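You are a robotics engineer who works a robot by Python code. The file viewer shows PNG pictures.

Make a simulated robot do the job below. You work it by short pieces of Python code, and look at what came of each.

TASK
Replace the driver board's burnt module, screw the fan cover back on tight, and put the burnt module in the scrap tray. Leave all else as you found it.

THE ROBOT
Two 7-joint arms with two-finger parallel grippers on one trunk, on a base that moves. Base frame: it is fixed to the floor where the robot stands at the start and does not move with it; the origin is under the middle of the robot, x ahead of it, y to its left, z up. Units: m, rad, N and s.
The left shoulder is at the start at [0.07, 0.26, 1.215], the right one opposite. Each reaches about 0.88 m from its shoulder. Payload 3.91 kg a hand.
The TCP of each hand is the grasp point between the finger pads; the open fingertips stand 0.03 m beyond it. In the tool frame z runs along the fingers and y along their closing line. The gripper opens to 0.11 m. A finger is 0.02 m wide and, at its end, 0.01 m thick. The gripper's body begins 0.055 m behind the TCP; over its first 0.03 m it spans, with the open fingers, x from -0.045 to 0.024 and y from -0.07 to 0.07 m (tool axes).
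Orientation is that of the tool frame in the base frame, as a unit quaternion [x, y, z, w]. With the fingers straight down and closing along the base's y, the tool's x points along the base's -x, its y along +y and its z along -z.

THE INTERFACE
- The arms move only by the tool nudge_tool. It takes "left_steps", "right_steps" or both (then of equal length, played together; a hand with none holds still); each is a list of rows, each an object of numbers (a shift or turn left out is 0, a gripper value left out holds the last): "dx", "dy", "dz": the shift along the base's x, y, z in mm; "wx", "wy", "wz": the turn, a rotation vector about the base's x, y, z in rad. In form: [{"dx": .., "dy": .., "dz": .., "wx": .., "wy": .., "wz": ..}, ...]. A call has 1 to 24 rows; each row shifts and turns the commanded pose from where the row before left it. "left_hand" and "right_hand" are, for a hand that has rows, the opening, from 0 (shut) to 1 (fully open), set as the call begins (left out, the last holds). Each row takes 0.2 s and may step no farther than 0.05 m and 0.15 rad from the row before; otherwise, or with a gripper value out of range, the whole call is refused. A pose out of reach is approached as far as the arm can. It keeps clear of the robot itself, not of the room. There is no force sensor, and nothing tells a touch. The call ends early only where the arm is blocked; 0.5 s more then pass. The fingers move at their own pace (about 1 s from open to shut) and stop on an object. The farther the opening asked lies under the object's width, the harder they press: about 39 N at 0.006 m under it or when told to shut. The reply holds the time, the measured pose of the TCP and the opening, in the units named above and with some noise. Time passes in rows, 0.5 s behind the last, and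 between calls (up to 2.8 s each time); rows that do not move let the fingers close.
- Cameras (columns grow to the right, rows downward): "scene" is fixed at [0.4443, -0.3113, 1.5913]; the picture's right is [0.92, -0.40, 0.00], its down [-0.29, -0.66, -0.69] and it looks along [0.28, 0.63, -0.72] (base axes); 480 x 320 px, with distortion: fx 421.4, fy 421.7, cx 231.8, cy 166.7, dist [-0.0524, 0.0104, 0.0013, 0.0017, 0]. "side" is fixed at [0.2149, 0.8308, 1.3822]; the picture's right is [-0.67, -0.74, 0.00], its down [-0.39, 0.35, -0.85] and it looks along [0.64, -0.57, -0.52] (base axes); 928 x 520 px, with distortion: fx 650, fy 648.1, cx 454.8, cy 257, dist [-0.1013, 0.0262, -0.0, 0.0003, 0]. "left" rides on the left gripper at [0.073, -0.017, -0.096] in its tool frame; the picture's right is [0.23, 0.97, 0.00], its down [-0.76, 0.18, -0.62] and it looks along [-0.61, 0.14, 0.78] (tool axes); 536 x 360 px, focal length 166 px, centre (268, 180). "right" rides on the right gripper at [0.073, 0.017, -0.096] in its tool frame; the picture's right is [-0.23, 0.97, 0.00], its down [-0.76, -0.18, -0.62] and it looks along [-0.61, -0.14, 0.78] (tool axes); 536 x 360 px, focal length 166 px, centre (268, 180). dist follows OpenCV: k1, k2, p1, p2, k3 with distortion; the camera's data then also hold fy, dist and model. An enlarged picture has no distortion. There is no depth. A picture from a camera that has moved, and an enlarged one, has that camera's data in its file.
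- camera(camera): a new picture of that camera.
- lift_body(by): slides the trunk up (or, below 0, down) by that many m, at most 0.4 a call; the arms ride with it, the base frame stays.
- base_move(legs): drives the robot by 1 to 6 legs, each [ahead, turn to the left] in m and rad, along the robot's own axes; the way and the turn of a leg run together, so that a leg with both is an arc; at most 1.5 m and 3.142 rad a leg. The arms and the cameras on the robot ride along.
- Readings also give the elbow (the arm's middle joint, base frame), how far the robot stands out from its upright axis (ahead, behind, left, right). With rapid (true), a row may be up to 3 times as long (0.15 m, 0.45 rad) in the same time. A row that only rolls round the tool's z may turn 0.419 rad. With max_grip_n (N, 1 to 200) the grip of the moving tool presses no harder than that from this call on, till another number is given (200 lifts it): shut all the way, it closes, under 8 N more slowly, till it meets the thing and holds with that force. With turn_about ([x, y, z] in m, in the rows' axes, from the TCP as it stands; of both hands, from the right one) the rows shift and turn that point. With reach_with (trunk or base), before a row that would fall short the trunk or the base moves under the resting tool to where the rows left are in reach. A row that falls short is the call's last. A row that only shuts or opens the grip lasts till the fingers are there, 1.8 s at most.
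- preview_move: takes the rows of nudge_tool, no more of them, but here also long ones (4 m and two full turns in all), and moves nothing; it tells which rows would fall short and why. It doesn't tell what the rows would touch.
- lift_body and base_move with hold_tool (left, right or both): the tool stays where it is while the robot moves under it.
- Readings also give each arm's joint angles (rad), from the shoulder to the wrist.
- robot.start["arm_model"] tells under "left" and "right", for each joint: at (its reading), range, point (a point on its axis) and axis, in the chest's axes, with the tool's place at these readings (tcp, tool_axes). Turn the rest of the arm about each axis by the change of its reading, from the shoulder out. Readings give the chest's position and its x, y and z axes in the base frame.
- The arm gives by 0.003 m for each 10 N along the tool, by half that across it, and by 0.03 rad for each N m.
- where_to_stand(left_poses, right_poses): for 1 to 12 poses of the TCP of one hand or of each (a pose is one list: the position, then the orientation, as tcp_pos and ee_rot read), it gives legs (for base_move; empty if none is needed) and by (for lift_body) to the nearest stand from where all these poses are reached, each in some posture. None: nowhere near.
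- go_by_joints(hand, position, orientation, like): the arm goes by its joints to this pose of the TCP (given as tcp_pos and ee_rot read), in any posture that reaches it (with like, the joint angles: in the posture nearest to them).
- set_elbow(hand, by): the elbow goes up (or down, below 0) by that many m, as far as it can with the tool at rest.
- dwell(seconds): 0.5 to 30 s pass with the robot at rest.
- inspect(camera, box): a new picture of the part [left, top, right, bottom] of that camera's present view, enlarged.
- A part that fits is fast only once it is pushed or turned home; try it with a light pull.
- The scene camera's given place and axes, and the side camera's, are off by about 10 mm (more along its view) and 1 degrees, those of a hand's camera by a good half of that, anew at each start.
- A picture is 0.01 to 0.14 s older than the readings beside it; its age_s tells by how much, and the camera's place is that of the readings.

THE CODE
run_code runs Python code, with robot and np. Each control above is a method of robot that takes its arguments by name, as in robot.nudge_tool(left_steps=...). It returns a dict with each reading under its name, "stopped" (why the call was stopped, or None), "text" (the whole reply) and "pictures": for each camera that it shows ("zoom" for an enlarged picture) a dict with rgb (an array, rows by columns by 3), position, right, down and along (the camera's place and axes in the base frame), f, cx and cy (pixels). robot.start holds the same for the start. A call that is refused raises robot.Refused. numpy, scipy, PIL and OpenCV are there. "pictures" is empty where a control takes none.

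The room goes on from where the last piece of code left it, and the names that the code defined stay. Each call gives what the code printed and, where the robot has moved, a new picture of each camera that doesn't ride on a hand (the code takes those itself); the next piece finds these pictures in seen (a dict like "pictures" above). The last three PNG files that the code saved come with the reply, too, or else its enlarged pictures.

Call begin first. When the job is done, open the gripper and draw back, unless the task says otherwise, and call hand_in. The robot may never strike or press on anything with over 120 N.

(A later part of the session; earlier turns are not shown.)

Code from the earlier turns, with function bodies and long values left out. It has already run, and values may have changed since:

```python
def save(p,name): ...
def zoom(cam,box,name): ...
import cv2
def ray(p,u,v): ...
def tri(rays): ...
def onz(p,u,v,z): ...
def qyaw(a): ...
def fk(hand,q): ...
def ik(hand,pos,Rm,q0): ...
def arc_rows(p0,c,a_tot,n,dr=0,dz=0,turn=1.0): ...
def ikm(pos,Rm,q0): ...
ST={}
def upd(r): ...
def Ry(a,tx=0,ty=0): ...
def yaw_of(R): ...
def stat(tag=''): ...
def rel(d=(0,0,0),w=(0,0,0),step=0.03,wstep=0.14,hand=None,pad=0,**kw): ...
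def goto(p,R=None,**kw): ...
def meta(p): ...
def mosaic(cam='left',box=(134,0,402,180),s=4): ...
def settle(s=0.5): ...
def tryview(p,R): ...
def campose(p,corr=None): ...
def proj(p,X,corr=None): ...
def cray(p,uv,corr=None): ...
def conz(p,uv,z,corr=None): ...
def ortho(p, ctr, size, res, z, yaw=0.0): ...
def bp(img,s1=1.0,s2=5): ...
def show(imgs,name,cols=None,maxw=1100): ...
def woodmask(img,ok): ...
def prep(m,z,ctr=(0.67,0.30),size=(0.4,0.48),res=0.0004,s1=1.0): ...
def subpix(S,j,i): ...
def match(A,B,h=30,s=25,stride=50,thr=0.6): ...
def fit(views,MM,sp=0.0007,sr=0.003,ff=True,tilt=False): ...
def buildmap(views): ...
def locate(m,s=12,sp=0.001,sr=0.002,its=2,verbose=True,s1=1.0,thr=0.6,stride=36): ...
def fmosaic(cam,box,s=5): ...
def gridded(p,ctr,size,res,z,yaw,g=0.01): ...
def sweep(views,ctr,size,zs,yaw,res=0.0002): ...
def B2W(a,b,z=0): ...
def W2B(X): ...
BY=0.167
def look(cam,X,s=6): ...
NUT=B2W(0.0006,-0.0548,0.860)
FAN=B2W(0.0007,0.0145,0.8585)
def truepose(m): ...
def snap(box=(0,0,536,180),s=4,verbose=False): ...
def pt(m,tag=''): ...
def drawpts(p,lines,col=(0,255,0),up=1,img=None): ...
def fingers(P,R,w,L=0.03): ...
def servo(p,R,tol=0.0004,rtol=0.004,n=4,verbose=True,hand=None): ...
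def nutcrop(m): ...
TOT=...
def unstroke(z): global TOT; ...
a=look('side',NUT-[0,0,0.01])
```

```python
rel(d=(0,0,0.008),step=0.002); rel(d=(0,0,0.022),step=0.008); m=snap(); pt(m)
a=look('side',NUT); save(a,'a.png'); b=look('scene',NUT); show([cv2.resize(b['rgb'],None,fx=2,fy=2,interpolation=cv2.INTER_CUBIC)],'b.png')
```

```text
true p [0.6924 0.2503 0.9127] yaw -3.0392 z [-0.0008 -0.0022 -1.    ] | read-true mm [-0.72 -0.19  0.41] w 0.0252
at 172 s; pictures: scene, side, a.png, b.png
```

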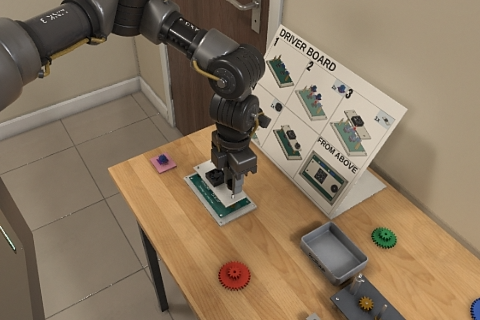

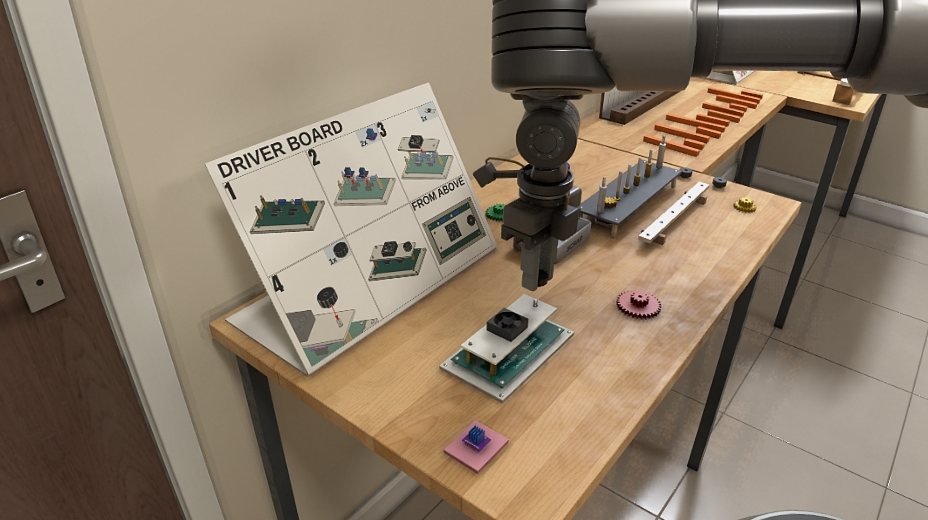

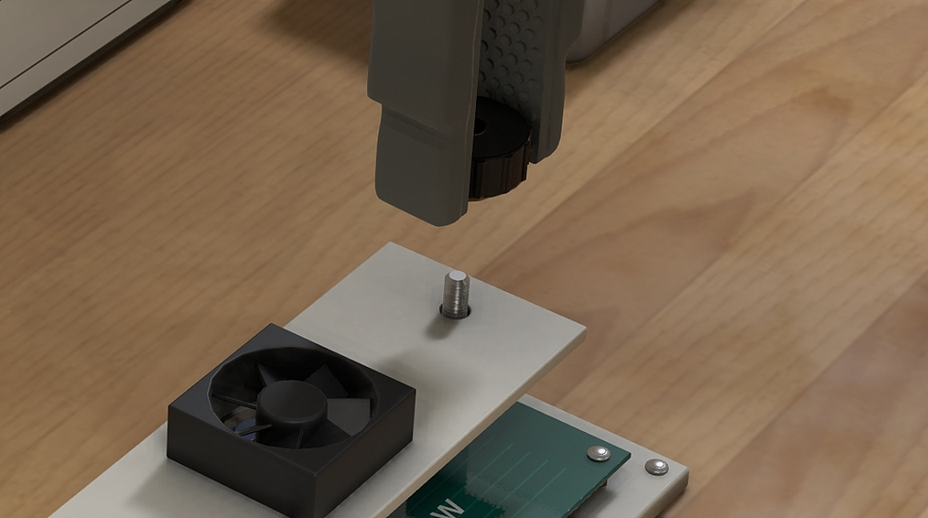

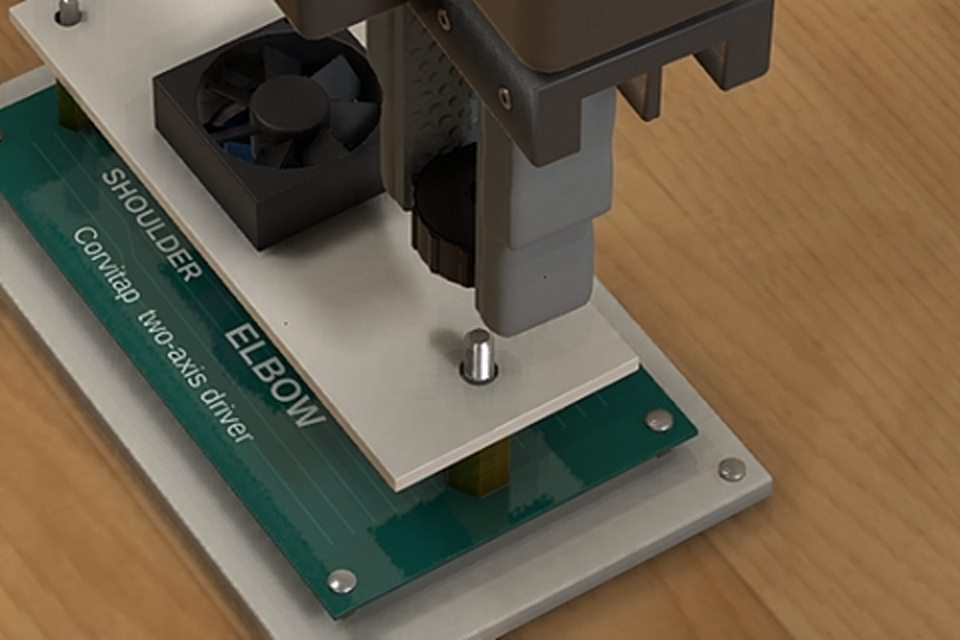

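```python
NP=B2W(0.0,-0.14); print(NP)
goto([NP[0],NP[1],0.912],Ry(-1.0))
goto([NP[0],NP[1],0.845],Ry(-1.0),step=0.015)
m=servo([NP[0],NP[1],0.838],Ry(-1.0),tol=0.0008,rtol=0.008,n=2); pt(m)
for k in range(8):
    z=m['P'][2]; rel(d=(0,0,-0.0012),pad=1); m=snap(); print(m['P'],'dz %.2f'%((m['P'][2]-z)*1e3))
    if m['P'][2]<0.8342 and z-m['P'][2]<0.0004: break
a=look('side',NP+[0,0,0.81]); save(a,'a.png')
```

```text
[0.7053 0.1669 0.    ]
  err mm [-1.72  0.03 -6.48] mrad [-4.9  0.6  0.2]
  err mm [-0.06  0.04  0.41] mrad [ 3.2 -2.9  0.5]
 true p [0.7053 0.1669 0.8376] yaw -1.0005 z [-0.0029 -0.0032 -1.    ] | read-true mm [ 0.36 -0.8  -0.49] w 0.0252
[0.7055 0.1669 0.8376] dz -0.01
[0.7052 0.1678 0.8359] dz -1.72
[0.7052 0.1679 0.8346] dz -1.22
[0.7044 0.1683 0.8343] dz -0.32
[0.7051 0.1683 0.8331] dz -1.20
[0.7049 0.1683 0.8329] dz -0.25
at 181 s; pictures: scene, side, a.png
```

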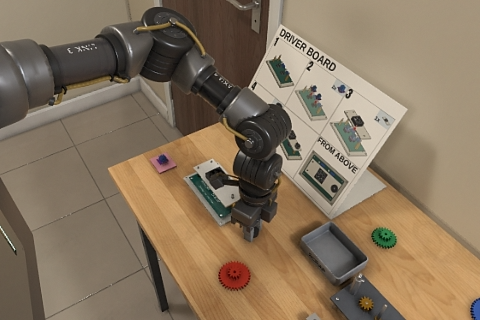

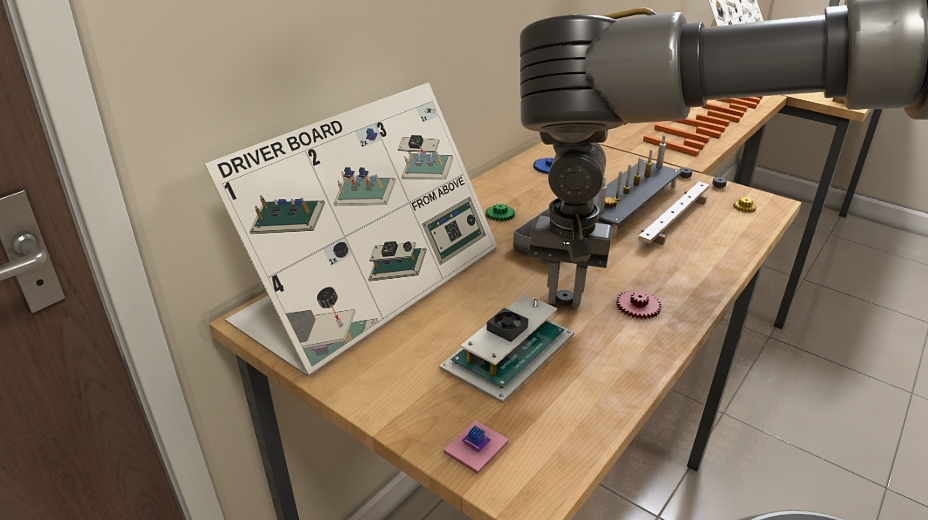

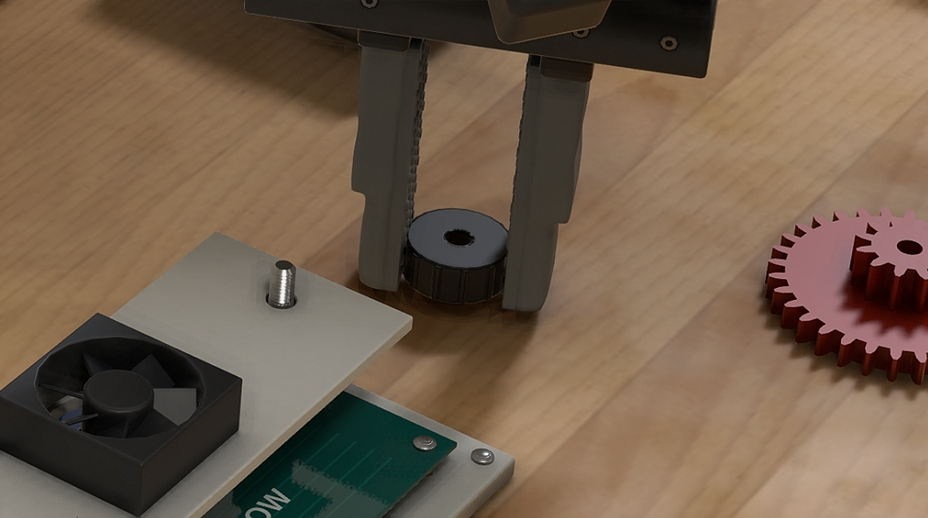

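```python
NUTP=m['P'].copy(); NUTR=m['RT'].copy()
rel(hand=0.4,pad=4); rel(d=(0,0,0.075),step=0.015)
a=look('side',NP+[0,0,0.81]); save(a,'a.png')
goto([FAN[0],FAN[1],0.905],Ry(BY),hand=0.52)
m=servo([FAN[0],FAN[1],0.900],Ry(BY),tol=0.0006,rtol=0.008,n=2); pt(m)
m=servo([FAN[0],FAN[1],0.8775],Ry(BY),tol=0.0005,rtol=0.005,n=4); pt(m)
show([m['rgb'][330:720,700:1600]],'b.png'); save(look('side',FAN),'c.png')
```

```text
err mm [-1.13 -1.74 -5.22] mrad [  2.    0.6 -11.1]
  err mm [ 0.41  0.55 -0.01] mrad [1.3 0.2 8.1]
  err mm [ 0.1  -0.09  0.07] mrad [-6.6  3.3 -1. ]
 true p [0.6802 0.3195 0.8999] yaw 0.1680 z [ 0.0033  0.0066 -1.    ] | read-true mm [-1.58  0.    0.47] w 0.0572
  err mm [  0.1   -0.09 -22.43] mrad [-6.5  3.3 -1. ]
  err mm [-0.36 -0.47  0.49] mrad [ 1.3 -2.8 -1.2]
  err mm [ 0.75  0.21 -0.32] mrad [ 1.3 -2.3 -1.2]
  err mm [ 0.28 -0.01  1.01] mrad [ 1.2 -2.7 -1.3]
  err mm [0.15 0.06 0.16] mrad [ 1.6 -2.8 -1.2]
 true p [0.6801 0.3194 0.8773] yaw 0.1682 z [-0.0028 -0.0016 -1.    ] | read-true mm [-0.43  0.45 -0.74] w 0.0572
at 191 s; pictures: scene, side, a.png, b.png, c.png
```

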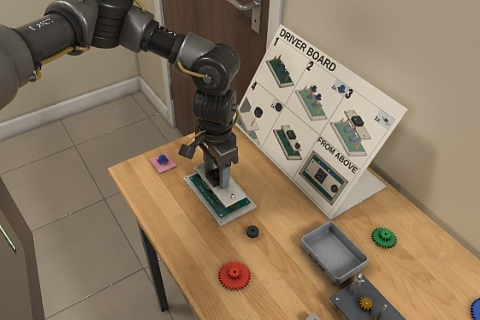

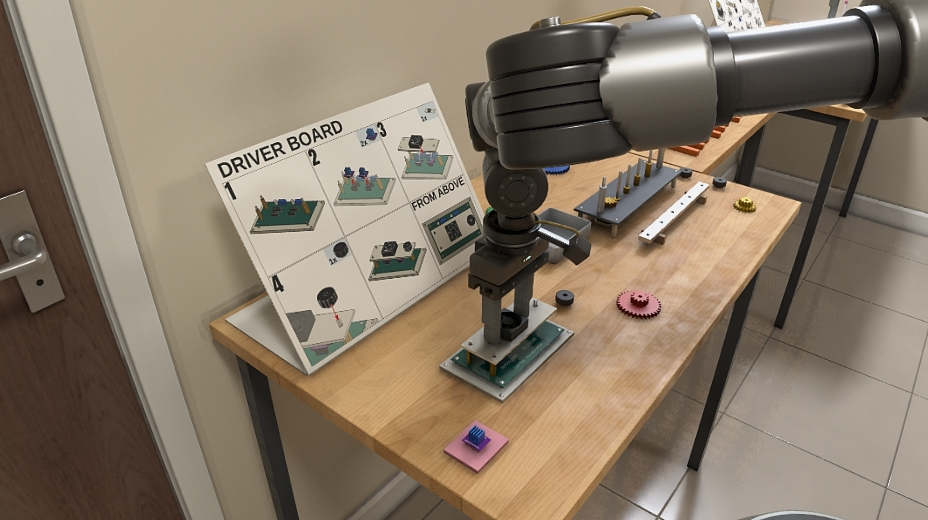

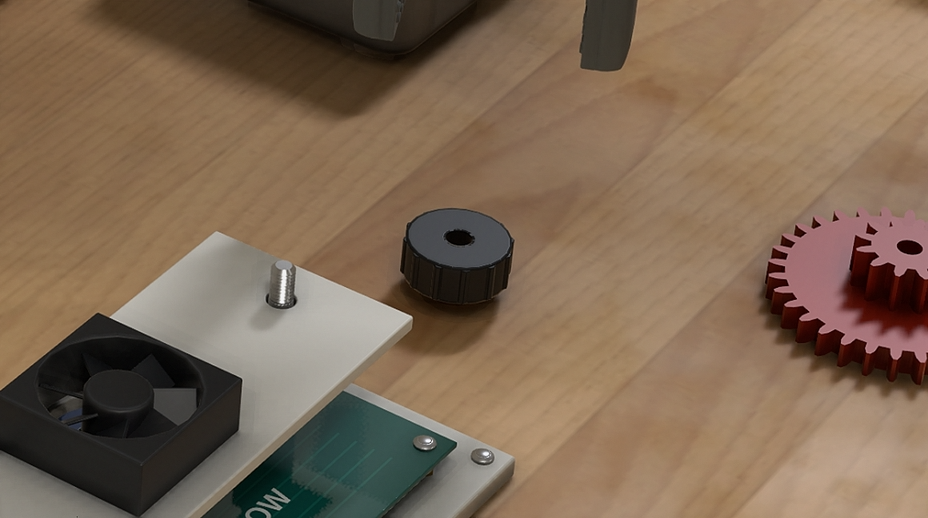

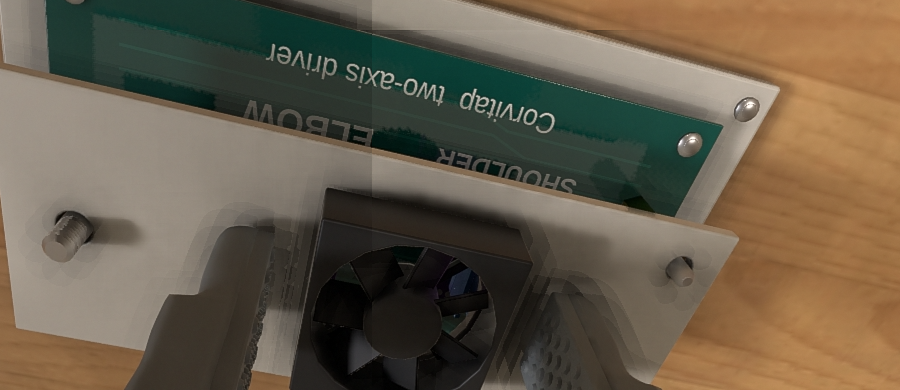

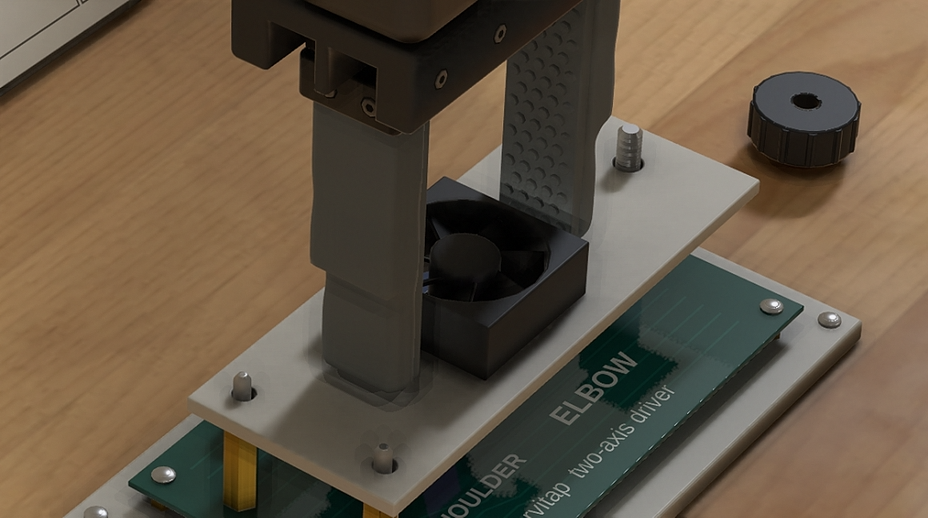

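```python
rel(hand=0.0,pad=6,max_grip_n=25); m=snap(); pt(m,'grip'); COV0=m
for k in range(5):
    d=COV0['P']-m['P']; rel(d=(d[0]*0.7,d[1]*0.7,0.003),step=0.0015,pad=1); m=snap(); pt(m)
COV1=m
show([COV0['rgb'][330:720,700:1600],m['rgb'][330:720,700:1600]],'a.png',1); save(look('side',FAN),'b.png')
```

```text
grip true p [0.6807 0.3188 0.8772] yaw 0.1640 z [ 0.0005  0.0037 -1.    ] | read-true mm [-0.35  0.55  0.18] w 0.0391
 true p [0.6814 0.3189 0.8798] yaw 0.1636 z [ 0.0005  0.0017 -1.    ] | read-true mm [-0.46  1.29 -0.64] w 0.0391
 true p [0.6811 0.3189 0.8835] yaw 0.1637 z [ 0.0003  0.0017 -1.    ] | read-true mm [0.51 1.42 1.87] w 0.0391
 true p [0.6806 0.3189 0.8859] yaw 0.1651 z [ 0.0005  0.0052 -1.    ] | read-true mm [ 0.18  1.53 -0.02] w 0.0391
 true p [0.6811 0.3189 0.8888] yaw 0.1646 z [ 0.0008  0.0048 -1.    ] | read-true mm [-0.46  1.35 -1.6 ] w 0.0391
 true p [0.681  0.3192 0.8924] yaw 0.1646 z [ 0.0011  0.0047 -1.    ] | read-true mm [-0.17 -0.44  0.59] w 0.0391
at 197 s; pictures: scene, side, a.png, b.png
```

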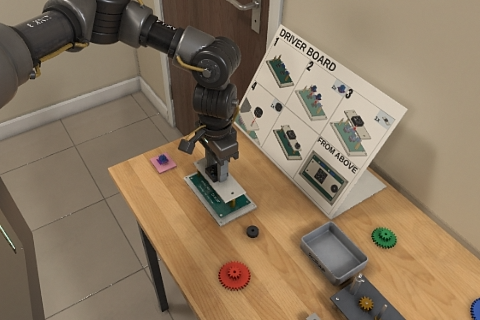

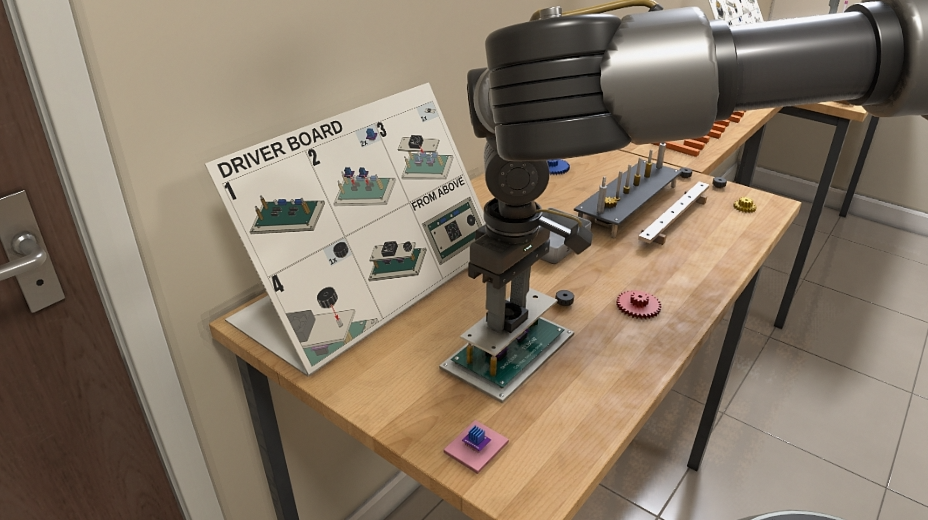

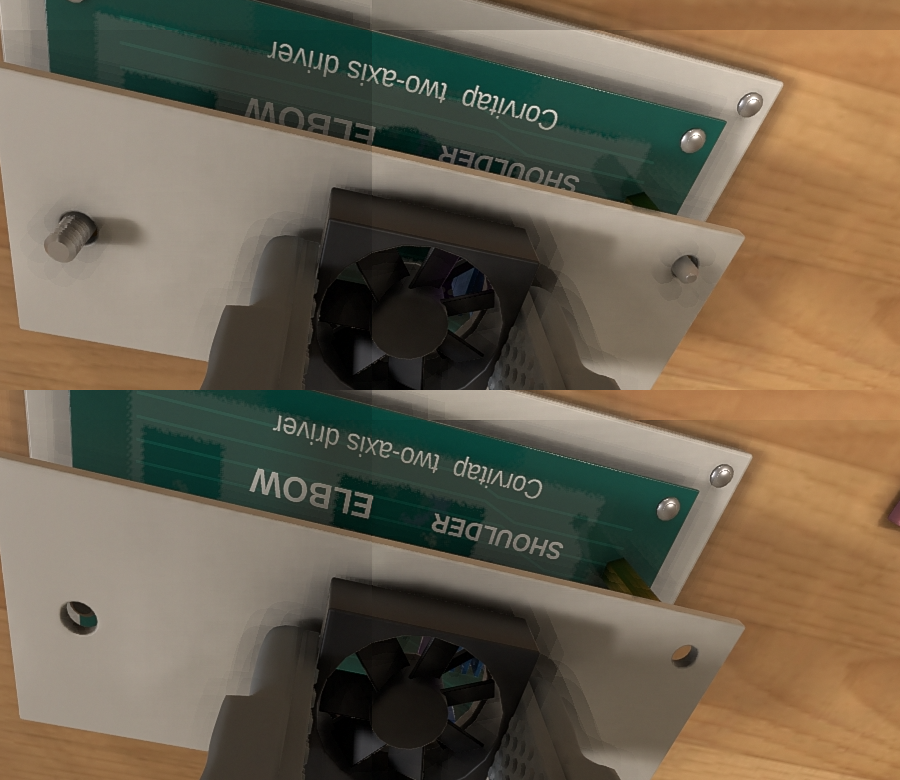

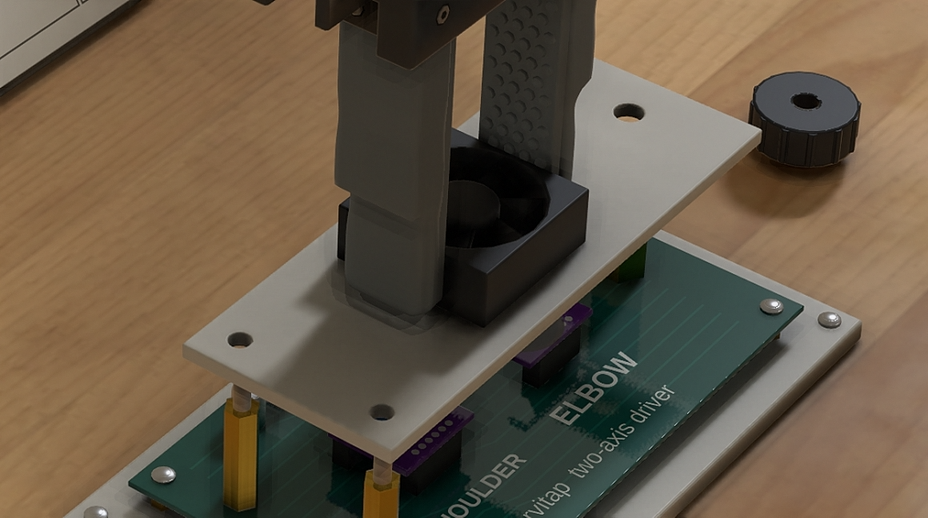

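```python
CP=B2W(-0.108,0.0); print(CP)
rel(d=(0,0,0.02),step=0.01)
d=(np.array([CP[0],CP[1],0.912])-ST['p'])*1e3
print(robot.preview_move(left_steps=[dict(dx=float(d[0]),dy=float(d[1])),dict(dz=-76.)])['text'])
goto([CP[0],CP[1],0.912],step=0.02); goto([CP[0],CP[1],0.848],step=0.015); stat()
Rlev=Ry(BY)
m=servo([CP[0],CP[1],0.841],COV0['RT'],tol=0.0008,rtol=0.006,n=2); pt(m)
for k in range(9):
    z=m['P'][2]; rel(d=(0,0,-0.0012),pad=1); m=snap(); print(m['P'],'dz %.2f'%((m['P'][2]-z)*1e3))
    if m['P'][2]<0.8375 and z-m['P'][2]<0.0003: break
pt(m); save(look('side',CP+[0,0,0.81],s=4),'a.png')
```

```text
[0.5755 0.287  0.    ]
every row is in reach
 p [0.5764 0.2871 0.8488] yaw 0.1641 z [ 0.0017  0.0041 -1.    ] w 0.0391 q [ 1.236  0.97  -1.819  1.977 -1.152 -0.379  2.677] stop None
  err mm [-0.31 -0.97 -7.88] mrad [-1.4  0.  -0.6]
  err mm [-0.49 -0.21  0.52] mrad [-1.2 -0.6 -0.2]
 true p [0.576  0.2873 0.8405] yaw 0.1642 z [-0.0001  0.0048 -1.    ] | read-true mm [-0.6   0.04 -0.08] w 0.0391
[0.5762 0.2873 0.8402] dz -0.24
[0.5761 0.2863 0.8386] dz -1.64
[0.5762 0.2863 0.8382] dz -0.37
[0.5765 0.2861 0.8368] dz -1.47
[0.5768 0.2866 0.8367] dz -0.02
 true p [0.5768 0.2866 0.8367] yaw 0.1645 z [ 0.0005  0.0044 -1.    ] | read-true mm [ 0.49  0.83 -1.24] w 0.0391
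at 205 s; pictures: scene, side, a.png
```

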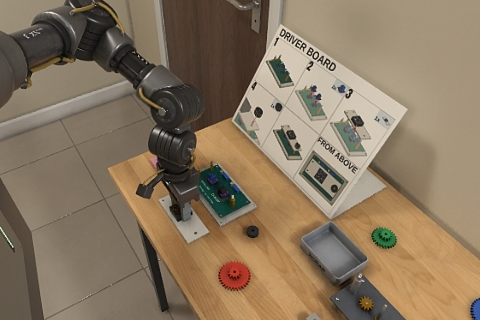

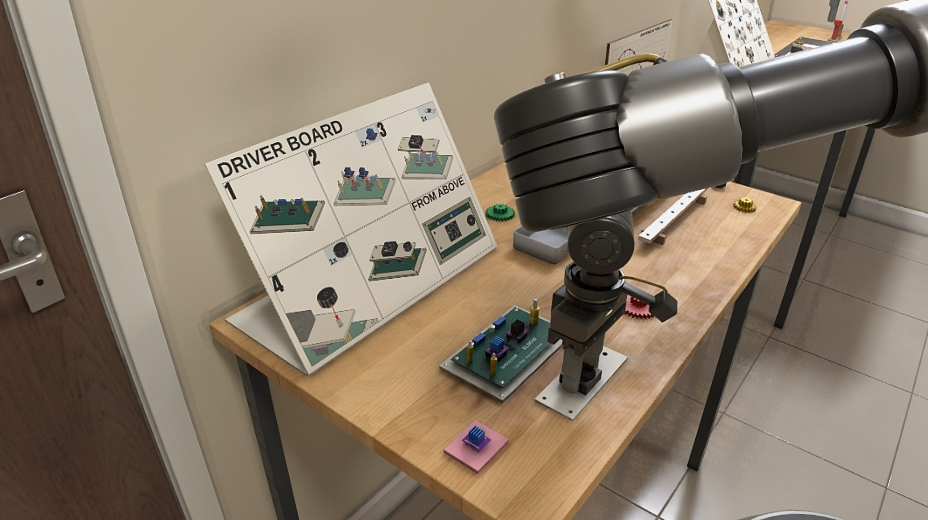

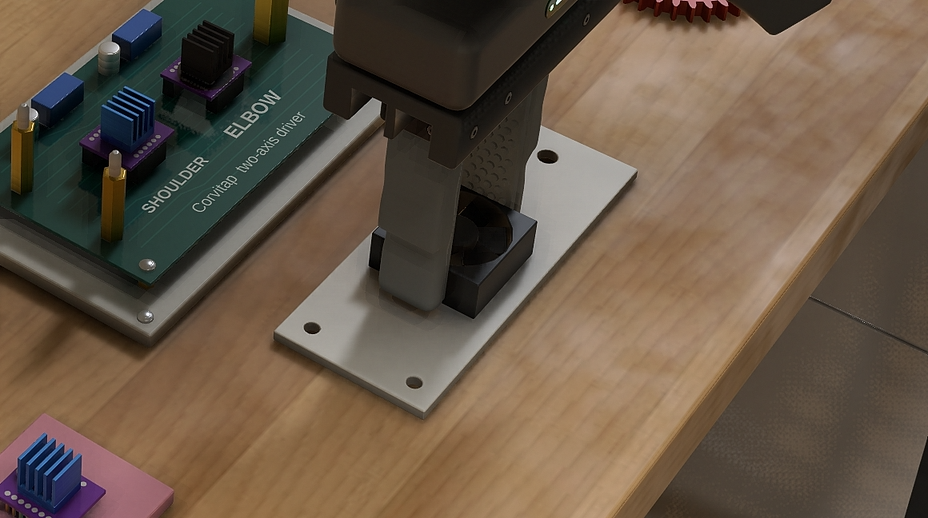

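```python
COVP=m
rel(hand=0.52,pad=4); rel(d=(0,0,0.075),step=0.015)
def snap6(box=(178.667,60,357.333,180)):
    m=snap(); h=mosaic('left',box,6); 
    for k in ('position','right','down','along','own','P','RT','w'): h[k]=m[k]
    h['wide']=m; return h
EM=B2W(0,-0.012)
goto([EM[0]+0.03,EM[1]+0.005,0.905],Ry(BY),hand=0.9); settle()
V1=snap6(); pt(V1); save(V1,'a.png')
save(look('side',B2W(0,0.005,0.825)),'b.png')
```

```text
true p [0.7127 0.2977 0.9046] yaw 0.1631 z [-0.0001 -0.0026 -1.    ] | read-true mm [ 0.29  0.59 -0.23] w 0.0994
at 210 s; pictures: scene, side, a.png, b.png
```

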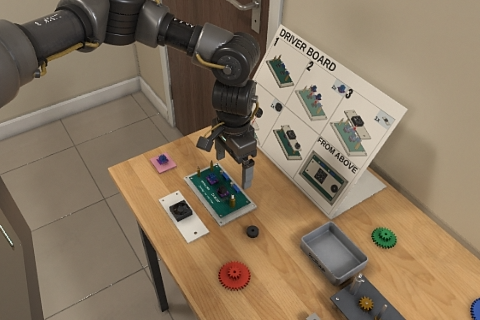

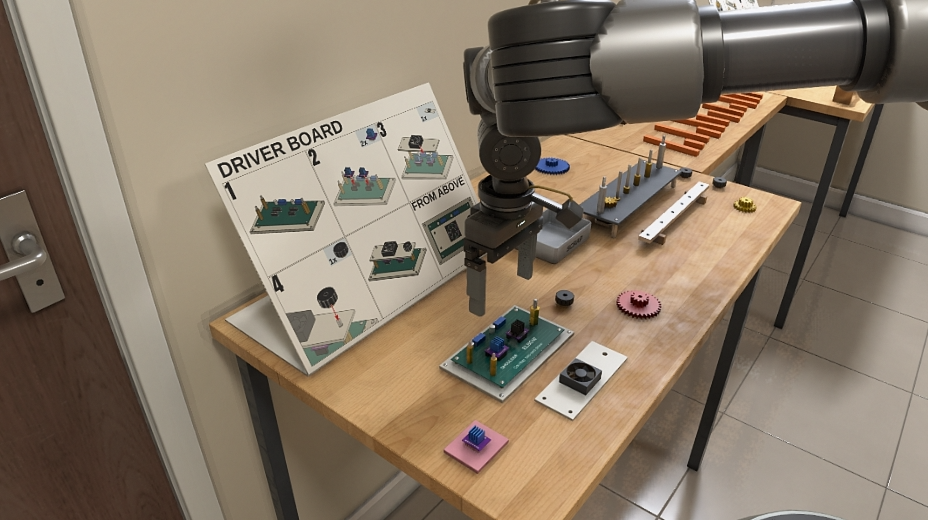

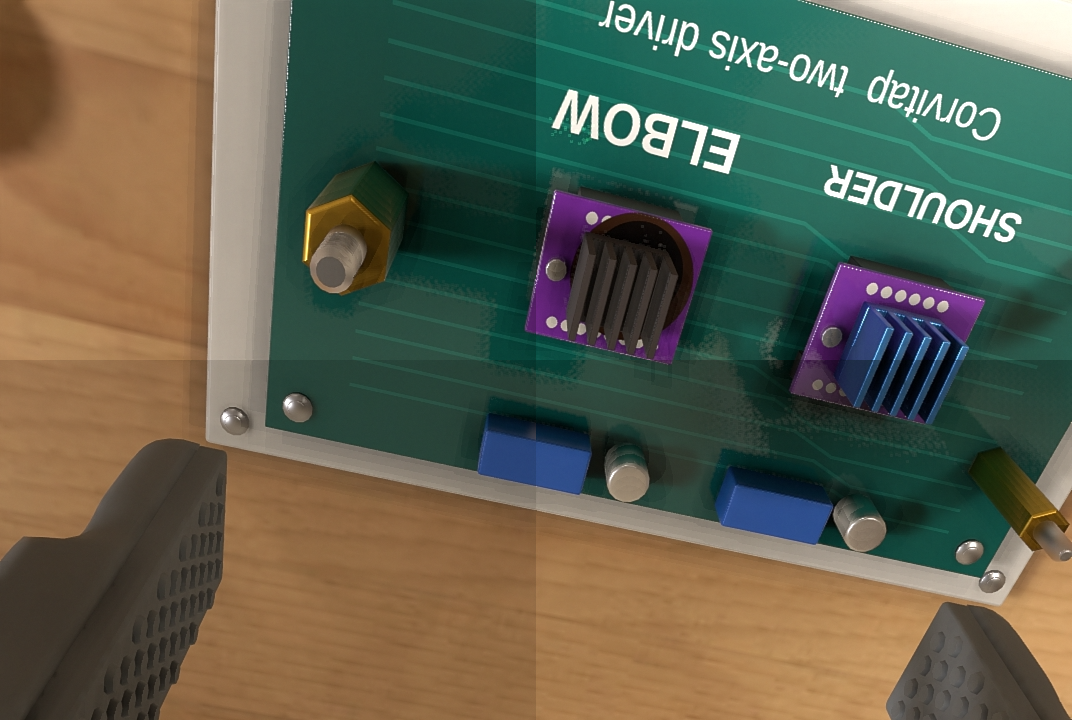

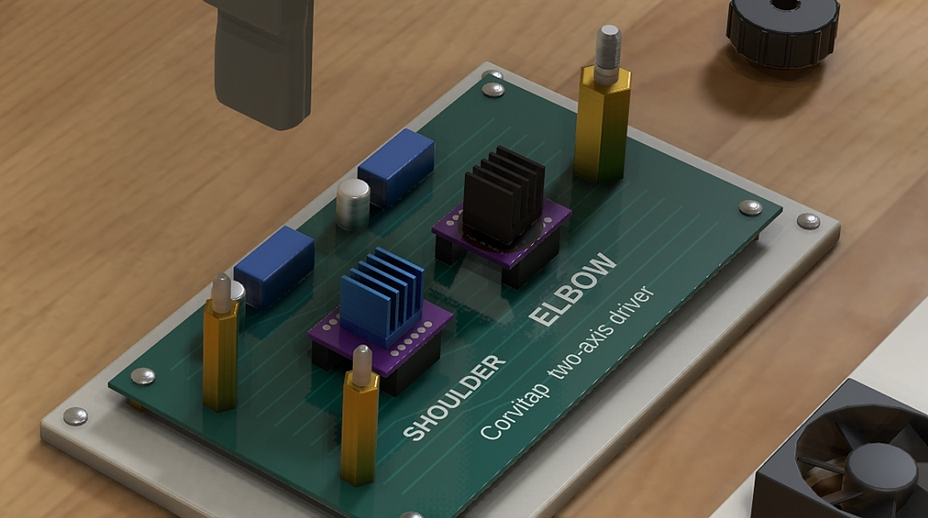

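```python
p=B2W(0,-0.035); goto([p[0],p[1],0.905],Ry(BY-1.57)); settle(); V2=snap6(); pt(V2)
p=B2W(-0.03,-0.0); goto([p[0],p[1],0.905],Ry(BY-3.0)); settle(); V3=snap6(); pt(V3)
VS=look('side',B2W(0,0.005,0.825)); VC=look('scene',B2W(0,0.005,0.825))
VB=[V1,V2,V3]
zs=np.arange(0.805,0.86,0.0002)
print('elbow',sweep(VB,B2W(0,-0.012),(0.03,0.03),zs,BY,0.00015))
print('shoulder',sweep(VB,B2W(0,0.032),(0.03,0.03),zs,BY,0.00015))
print('pcb',sweep(VB,B2W(-0.025,0.0),(0.012,0.05),zs,BY,0.00015))
show([V2['rgb'],V3['rgb']],'a.png',1)
```

```text
true p [0.6875 0.2704 0.9059] yaw -1.4013 z [-0.      0.0003 -1.    ] | read-true mm [-1.88  0.15 -0.07] w 0.0994
 true p [0.6548 0.3001 0.9051] yaw -2.8318 z [ 0.002   0.0021 -1.    ] | read-true mm [-1.5   0.67 -0.26] w 0.0994
elbow [(0.8238, 0.28), (0.8278, 0.19), (0.8384, 0.18), (0.8304, 0.16), (0.8138, 0.14)]
shoulder [(0.8238, 0.24), (0.8384, 0.18), (0.814, 0.14), (0.8178, 0.12), (0.8182, 0.12)]
pcb [(0.8138, 0.85), (0.8572, 0.22), (0.8386, 0.09), (0.8542, 0.08), (0.8424, 0.07)]
at 216 s; pictures: scene, side, a.png
```

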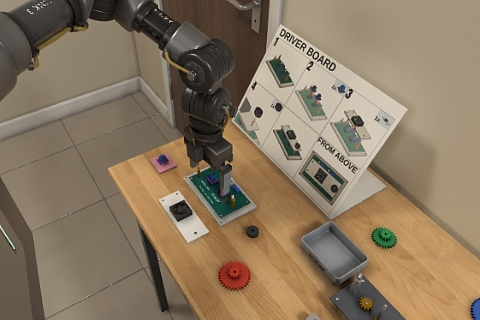

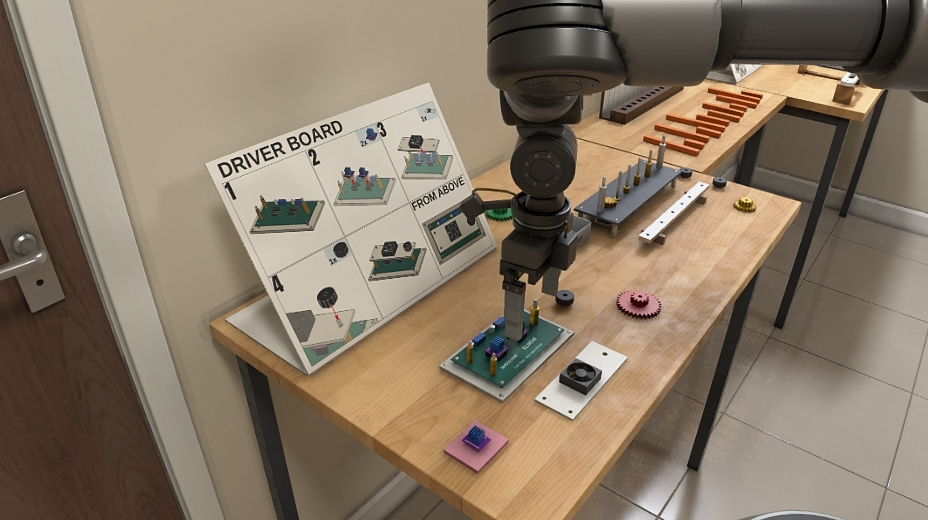

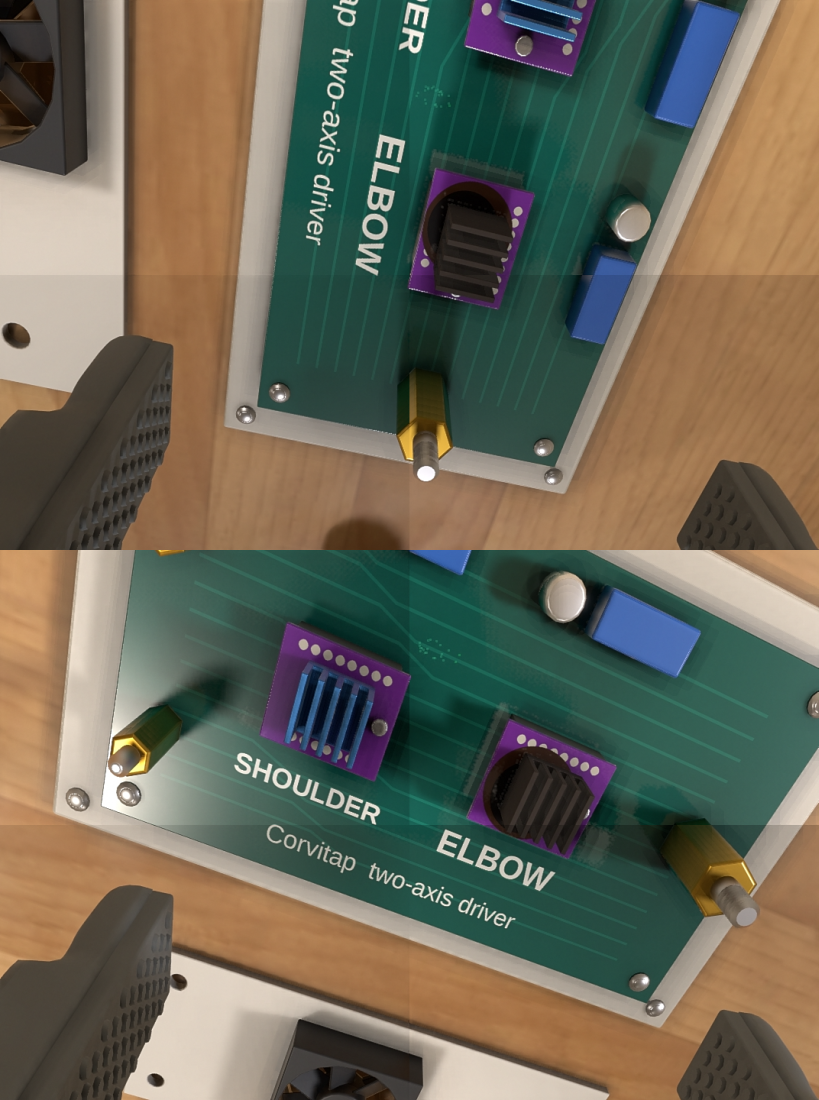

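```python
EM=B2W(0,-0.012)
show([gridded(v,EM,(0.036,0.036),0.0001,z,BY,0.005) for z in (0.8238,0.8384) for v in VB],'a.png',3)
SM=B2W(0,0.032)
show([gridded(v,SM,(0.036,0.036),0.0001,z,BY,0.005) for z in (0.8238,0.8384) for v in (V1,V3,VS)],'b.png',3)
```

```text
at 216 s; pictures: a.png, b.png
```

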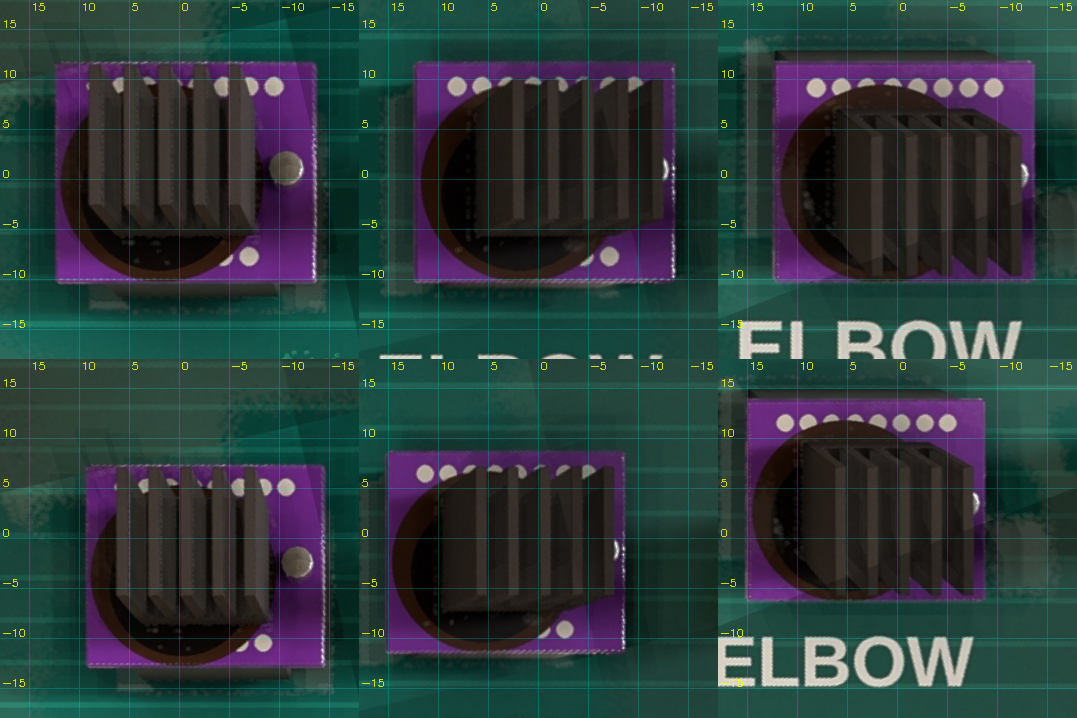

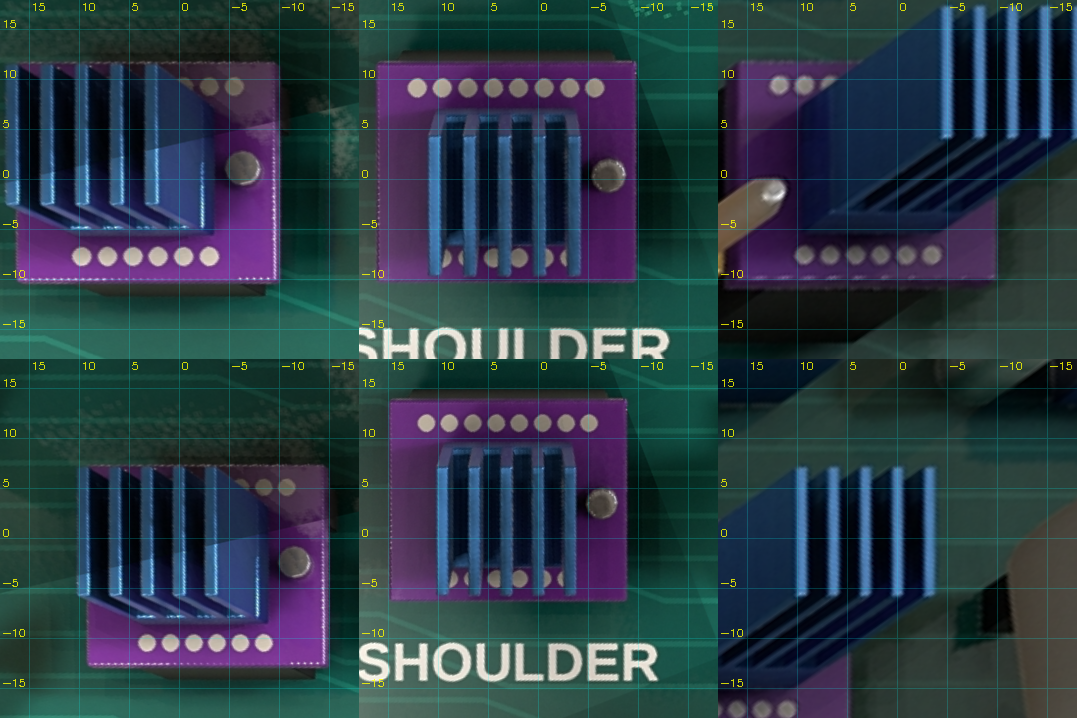

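```python
MOD=B2W(0.0007,-0.0126,0.8238); print(MOD)
rel(w=(0,0,3.0),wstep=0.3,hand=0.24); 
goto([MOD[0],MOD[1],0.885],Ry(BY),step=0.015)
m=servo([MOD[0],MOD[1],0.878],Ry(BY),tol=0.0007,rtol=0.008,n=2); pt(m)
m=servo([MOD[0],MOD[1],0.8578],Ry(BY),tol=0.0005,rtol=0.005,n=4); pt(m)
h=snap6(); show([h['rgb'][250:720,250:850]],'a.png'); save(look('side',MOD),'b.png')
```

```text
[0.6848 0.2927 0.8238]
  err mm [ 1.11  0.51 -6.52] mrad [-0.3  2.   5.6]
  err mm [-0.1  -1.2  -0.51] mrad [ 4.4 -0.4 -0.9]
  err mm [ 0.02 -0.01 -0.46] mrad [ 3.5 -0.2  0. ]
 true p [0.6848 0.2927 0.8785] yaw 0.1670 z [-0.0002 -0.0035 -1.    ] | read-true mm [-0.27 -0.2   0.94] w 0.0263
  err mm [  0.02  -0.01 -20.66] mrad [ 3.5 -0.2  0. ]
  err mm [-0.35  0.35  0.04] mrad [-4.6  3.4  0.3]
  err mm [ 0.05 -0.49  0.33] mrad [ 3.6 -0.2 -0.1]
  err mm [-0.93  0.71 -0.38] mrad [-3.  -3.8  0.5]
  err mm [-0.04  0.3   0.69] mrad [-2.1 -3.1  0.5]
 true p [0.6848 0.2924 0.8571] yaw 0.1665 z [-0.0031  0.0021 -1.    ] | read-true mm [-0.92  0.91 -0.01] w 0.0263
at 225 s; pictures: scene, side, a.png, b.png
```

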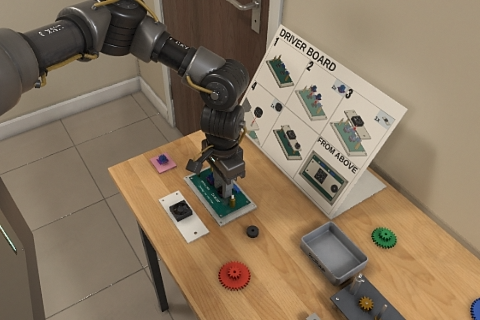

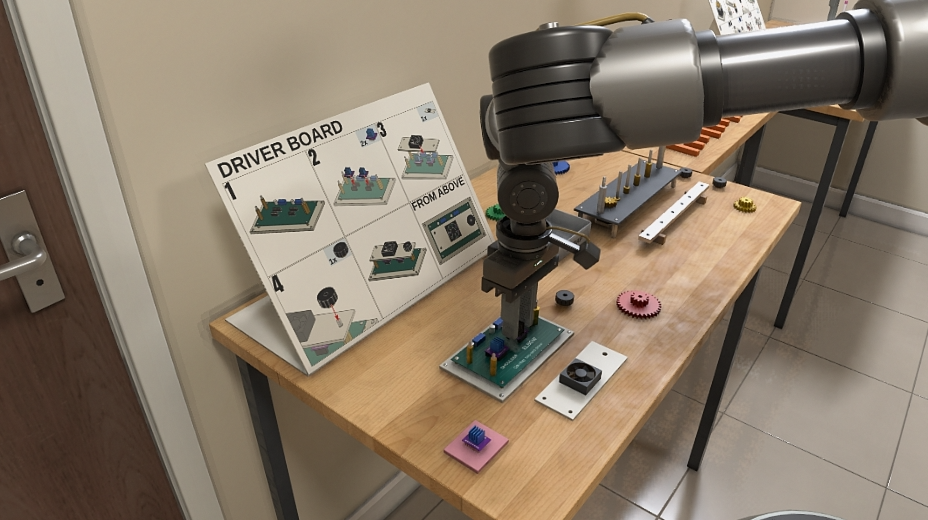

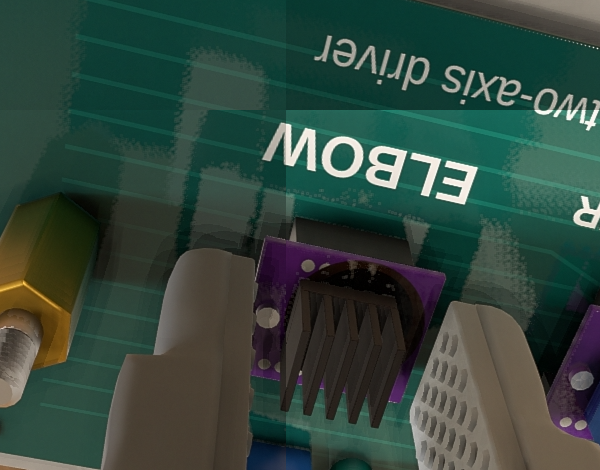

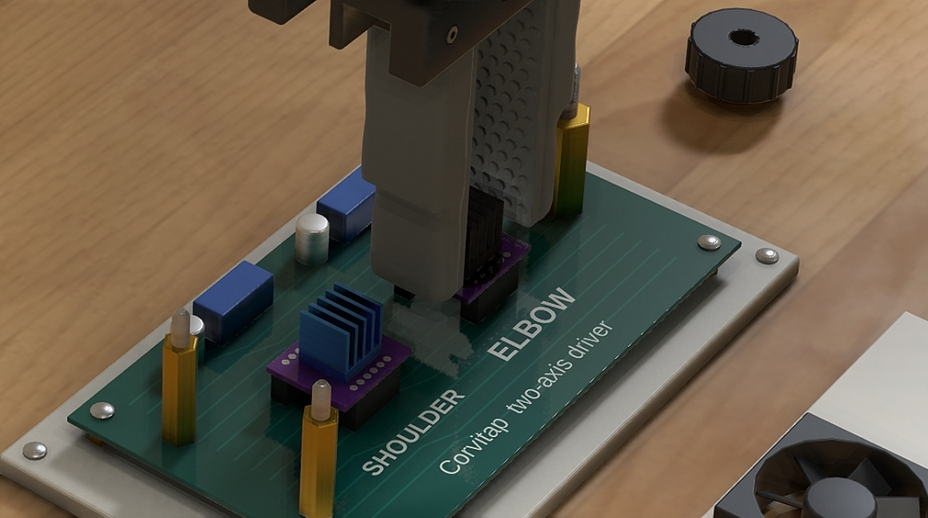

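```python
rel(hand=0.0,pad=6,max_grip_n=40); G0=snap6(); pt(G0,'grip'); m=G0
C=[G0['rgb'][420:720,430:770]]
for k in range(8):
    rel(d=(0,0,0.002),step=0.001,pad=1); m=snap6(); pt(m,str(2*k+2)); C.append(m['rgb'][420:720,430:770])
    if m['P'][2]-G0['P'][2]>0.009 or ST['r']['stopped']: break
show(C,'a.png',3); save(look('side',MOD),'b.png')
```

```text
grip true p [0.6847 0.2927 0.857 ] yaw 0.1668 z [ 0.0028  0.0004 -1.    ] | read-true mm [-0.85  0.84  0.02] w 0.0129
2 true p [0.6847 0.2927 0.857 ] yaw 0.1665 z [ 0.0023 -0.0017 -1.    ] | read-true mm [-0.88  0.85  0.01] w 0.0129
4 true p [0.6847 0.2929 0.8575] yaw 0.1666 z [ 0.0019 -0.0018 -1.    ] | read-true mm [-0.86  0.81 -0.  ] w 0.0129
6 true p [0.6845 0.2933 0.8636] yaw 0.1670 z [ 0.0029  0.0008 -1.    ] | read-true mm [-0.24  0.82 -0.17] w 0.0129
8 true p [0.6835 0.293  0.8648] yaw 0.1663 z [ 0.0003  0.0003 -1.    ] | read-true mm [-0.56  0.7  -0.22] w 0.0129
10 true p [0.6839 0.293  0.8669] yaw 0.1667 z [ 0.0009  0.0001 -1.    ] | read-true mm [ 0.54  0.6  -0.05] w 0.0129
at 231 s; pictures: scene, side, a.png, b.png
```

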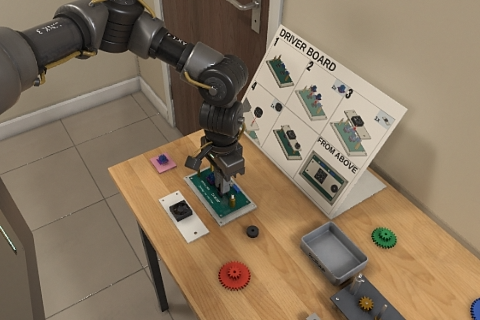

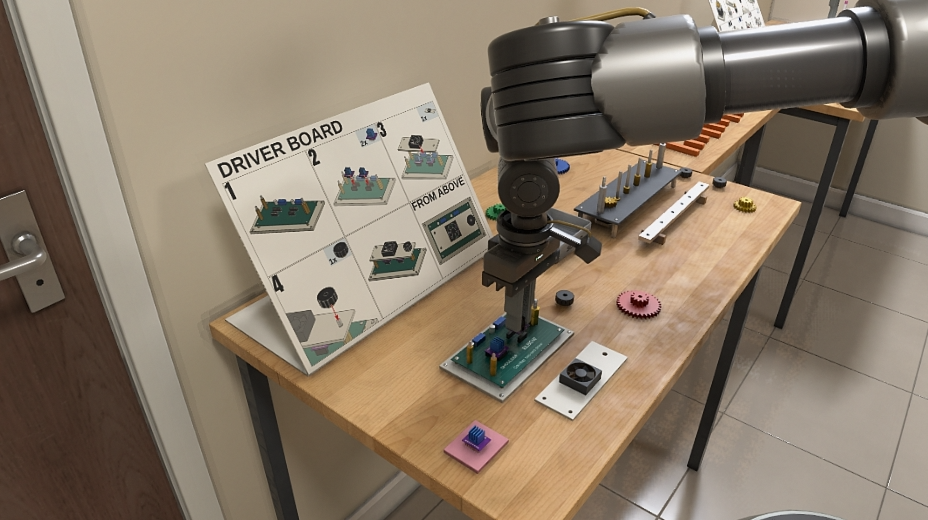

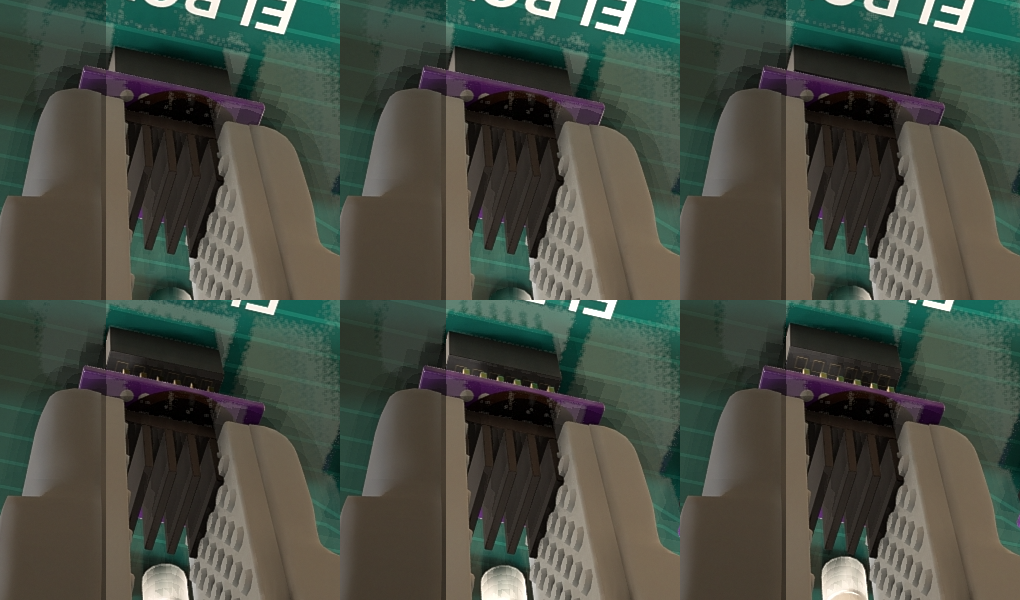

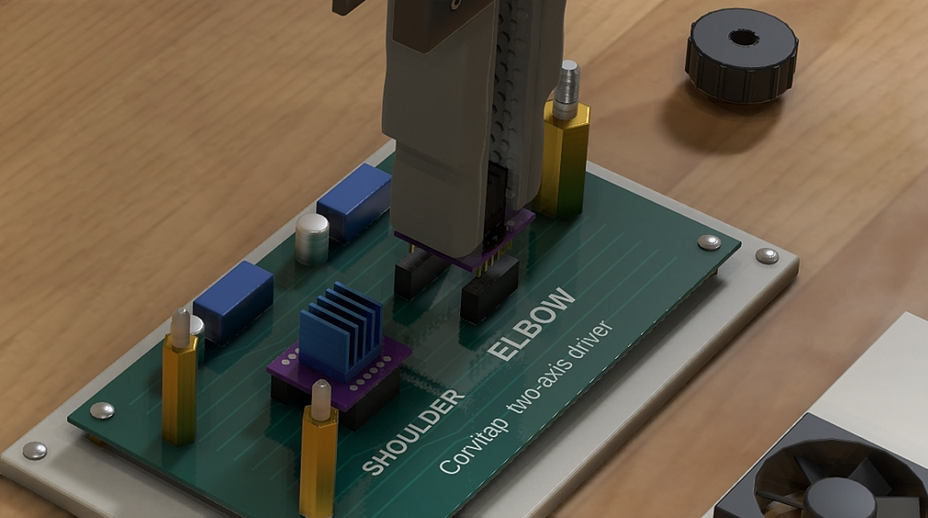

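```python
rel(d=(0,0,0.06),step=0.015); m=snap(); pt(m)
T1=look('scene',[0.85,0.06,0.82],s=3.5); T2=look('side',[0.85,0.06,0.82],s=4)
for z in (0.83,):
    print(sweep([T1,T2],(0.845,0.06),(0.12,0.16),np.arange(0.80,0.86,0.001),BY,0.0005))
show([gridded(v,(0.845,0.06),(0.2,0.22),0.0004,0.832,BY,0.02) for v in (T1,T2)],'a.png'); save(T2,'b.png')
```

```text
true p [0.6837 0.2941 0.927 ] yaw 0.1668 z [ 0.0012  0.001  -1.    ] | read-true mm [-0.03 -0.55 -0.15] w 0.0129
[(0.813, 0.11), (0.821, 0.09), (0.85, 0.06), (0.826, 0.05), (0.834, 0.04)]
at 232 s; pictures: scene, side, a.png, b.png
```

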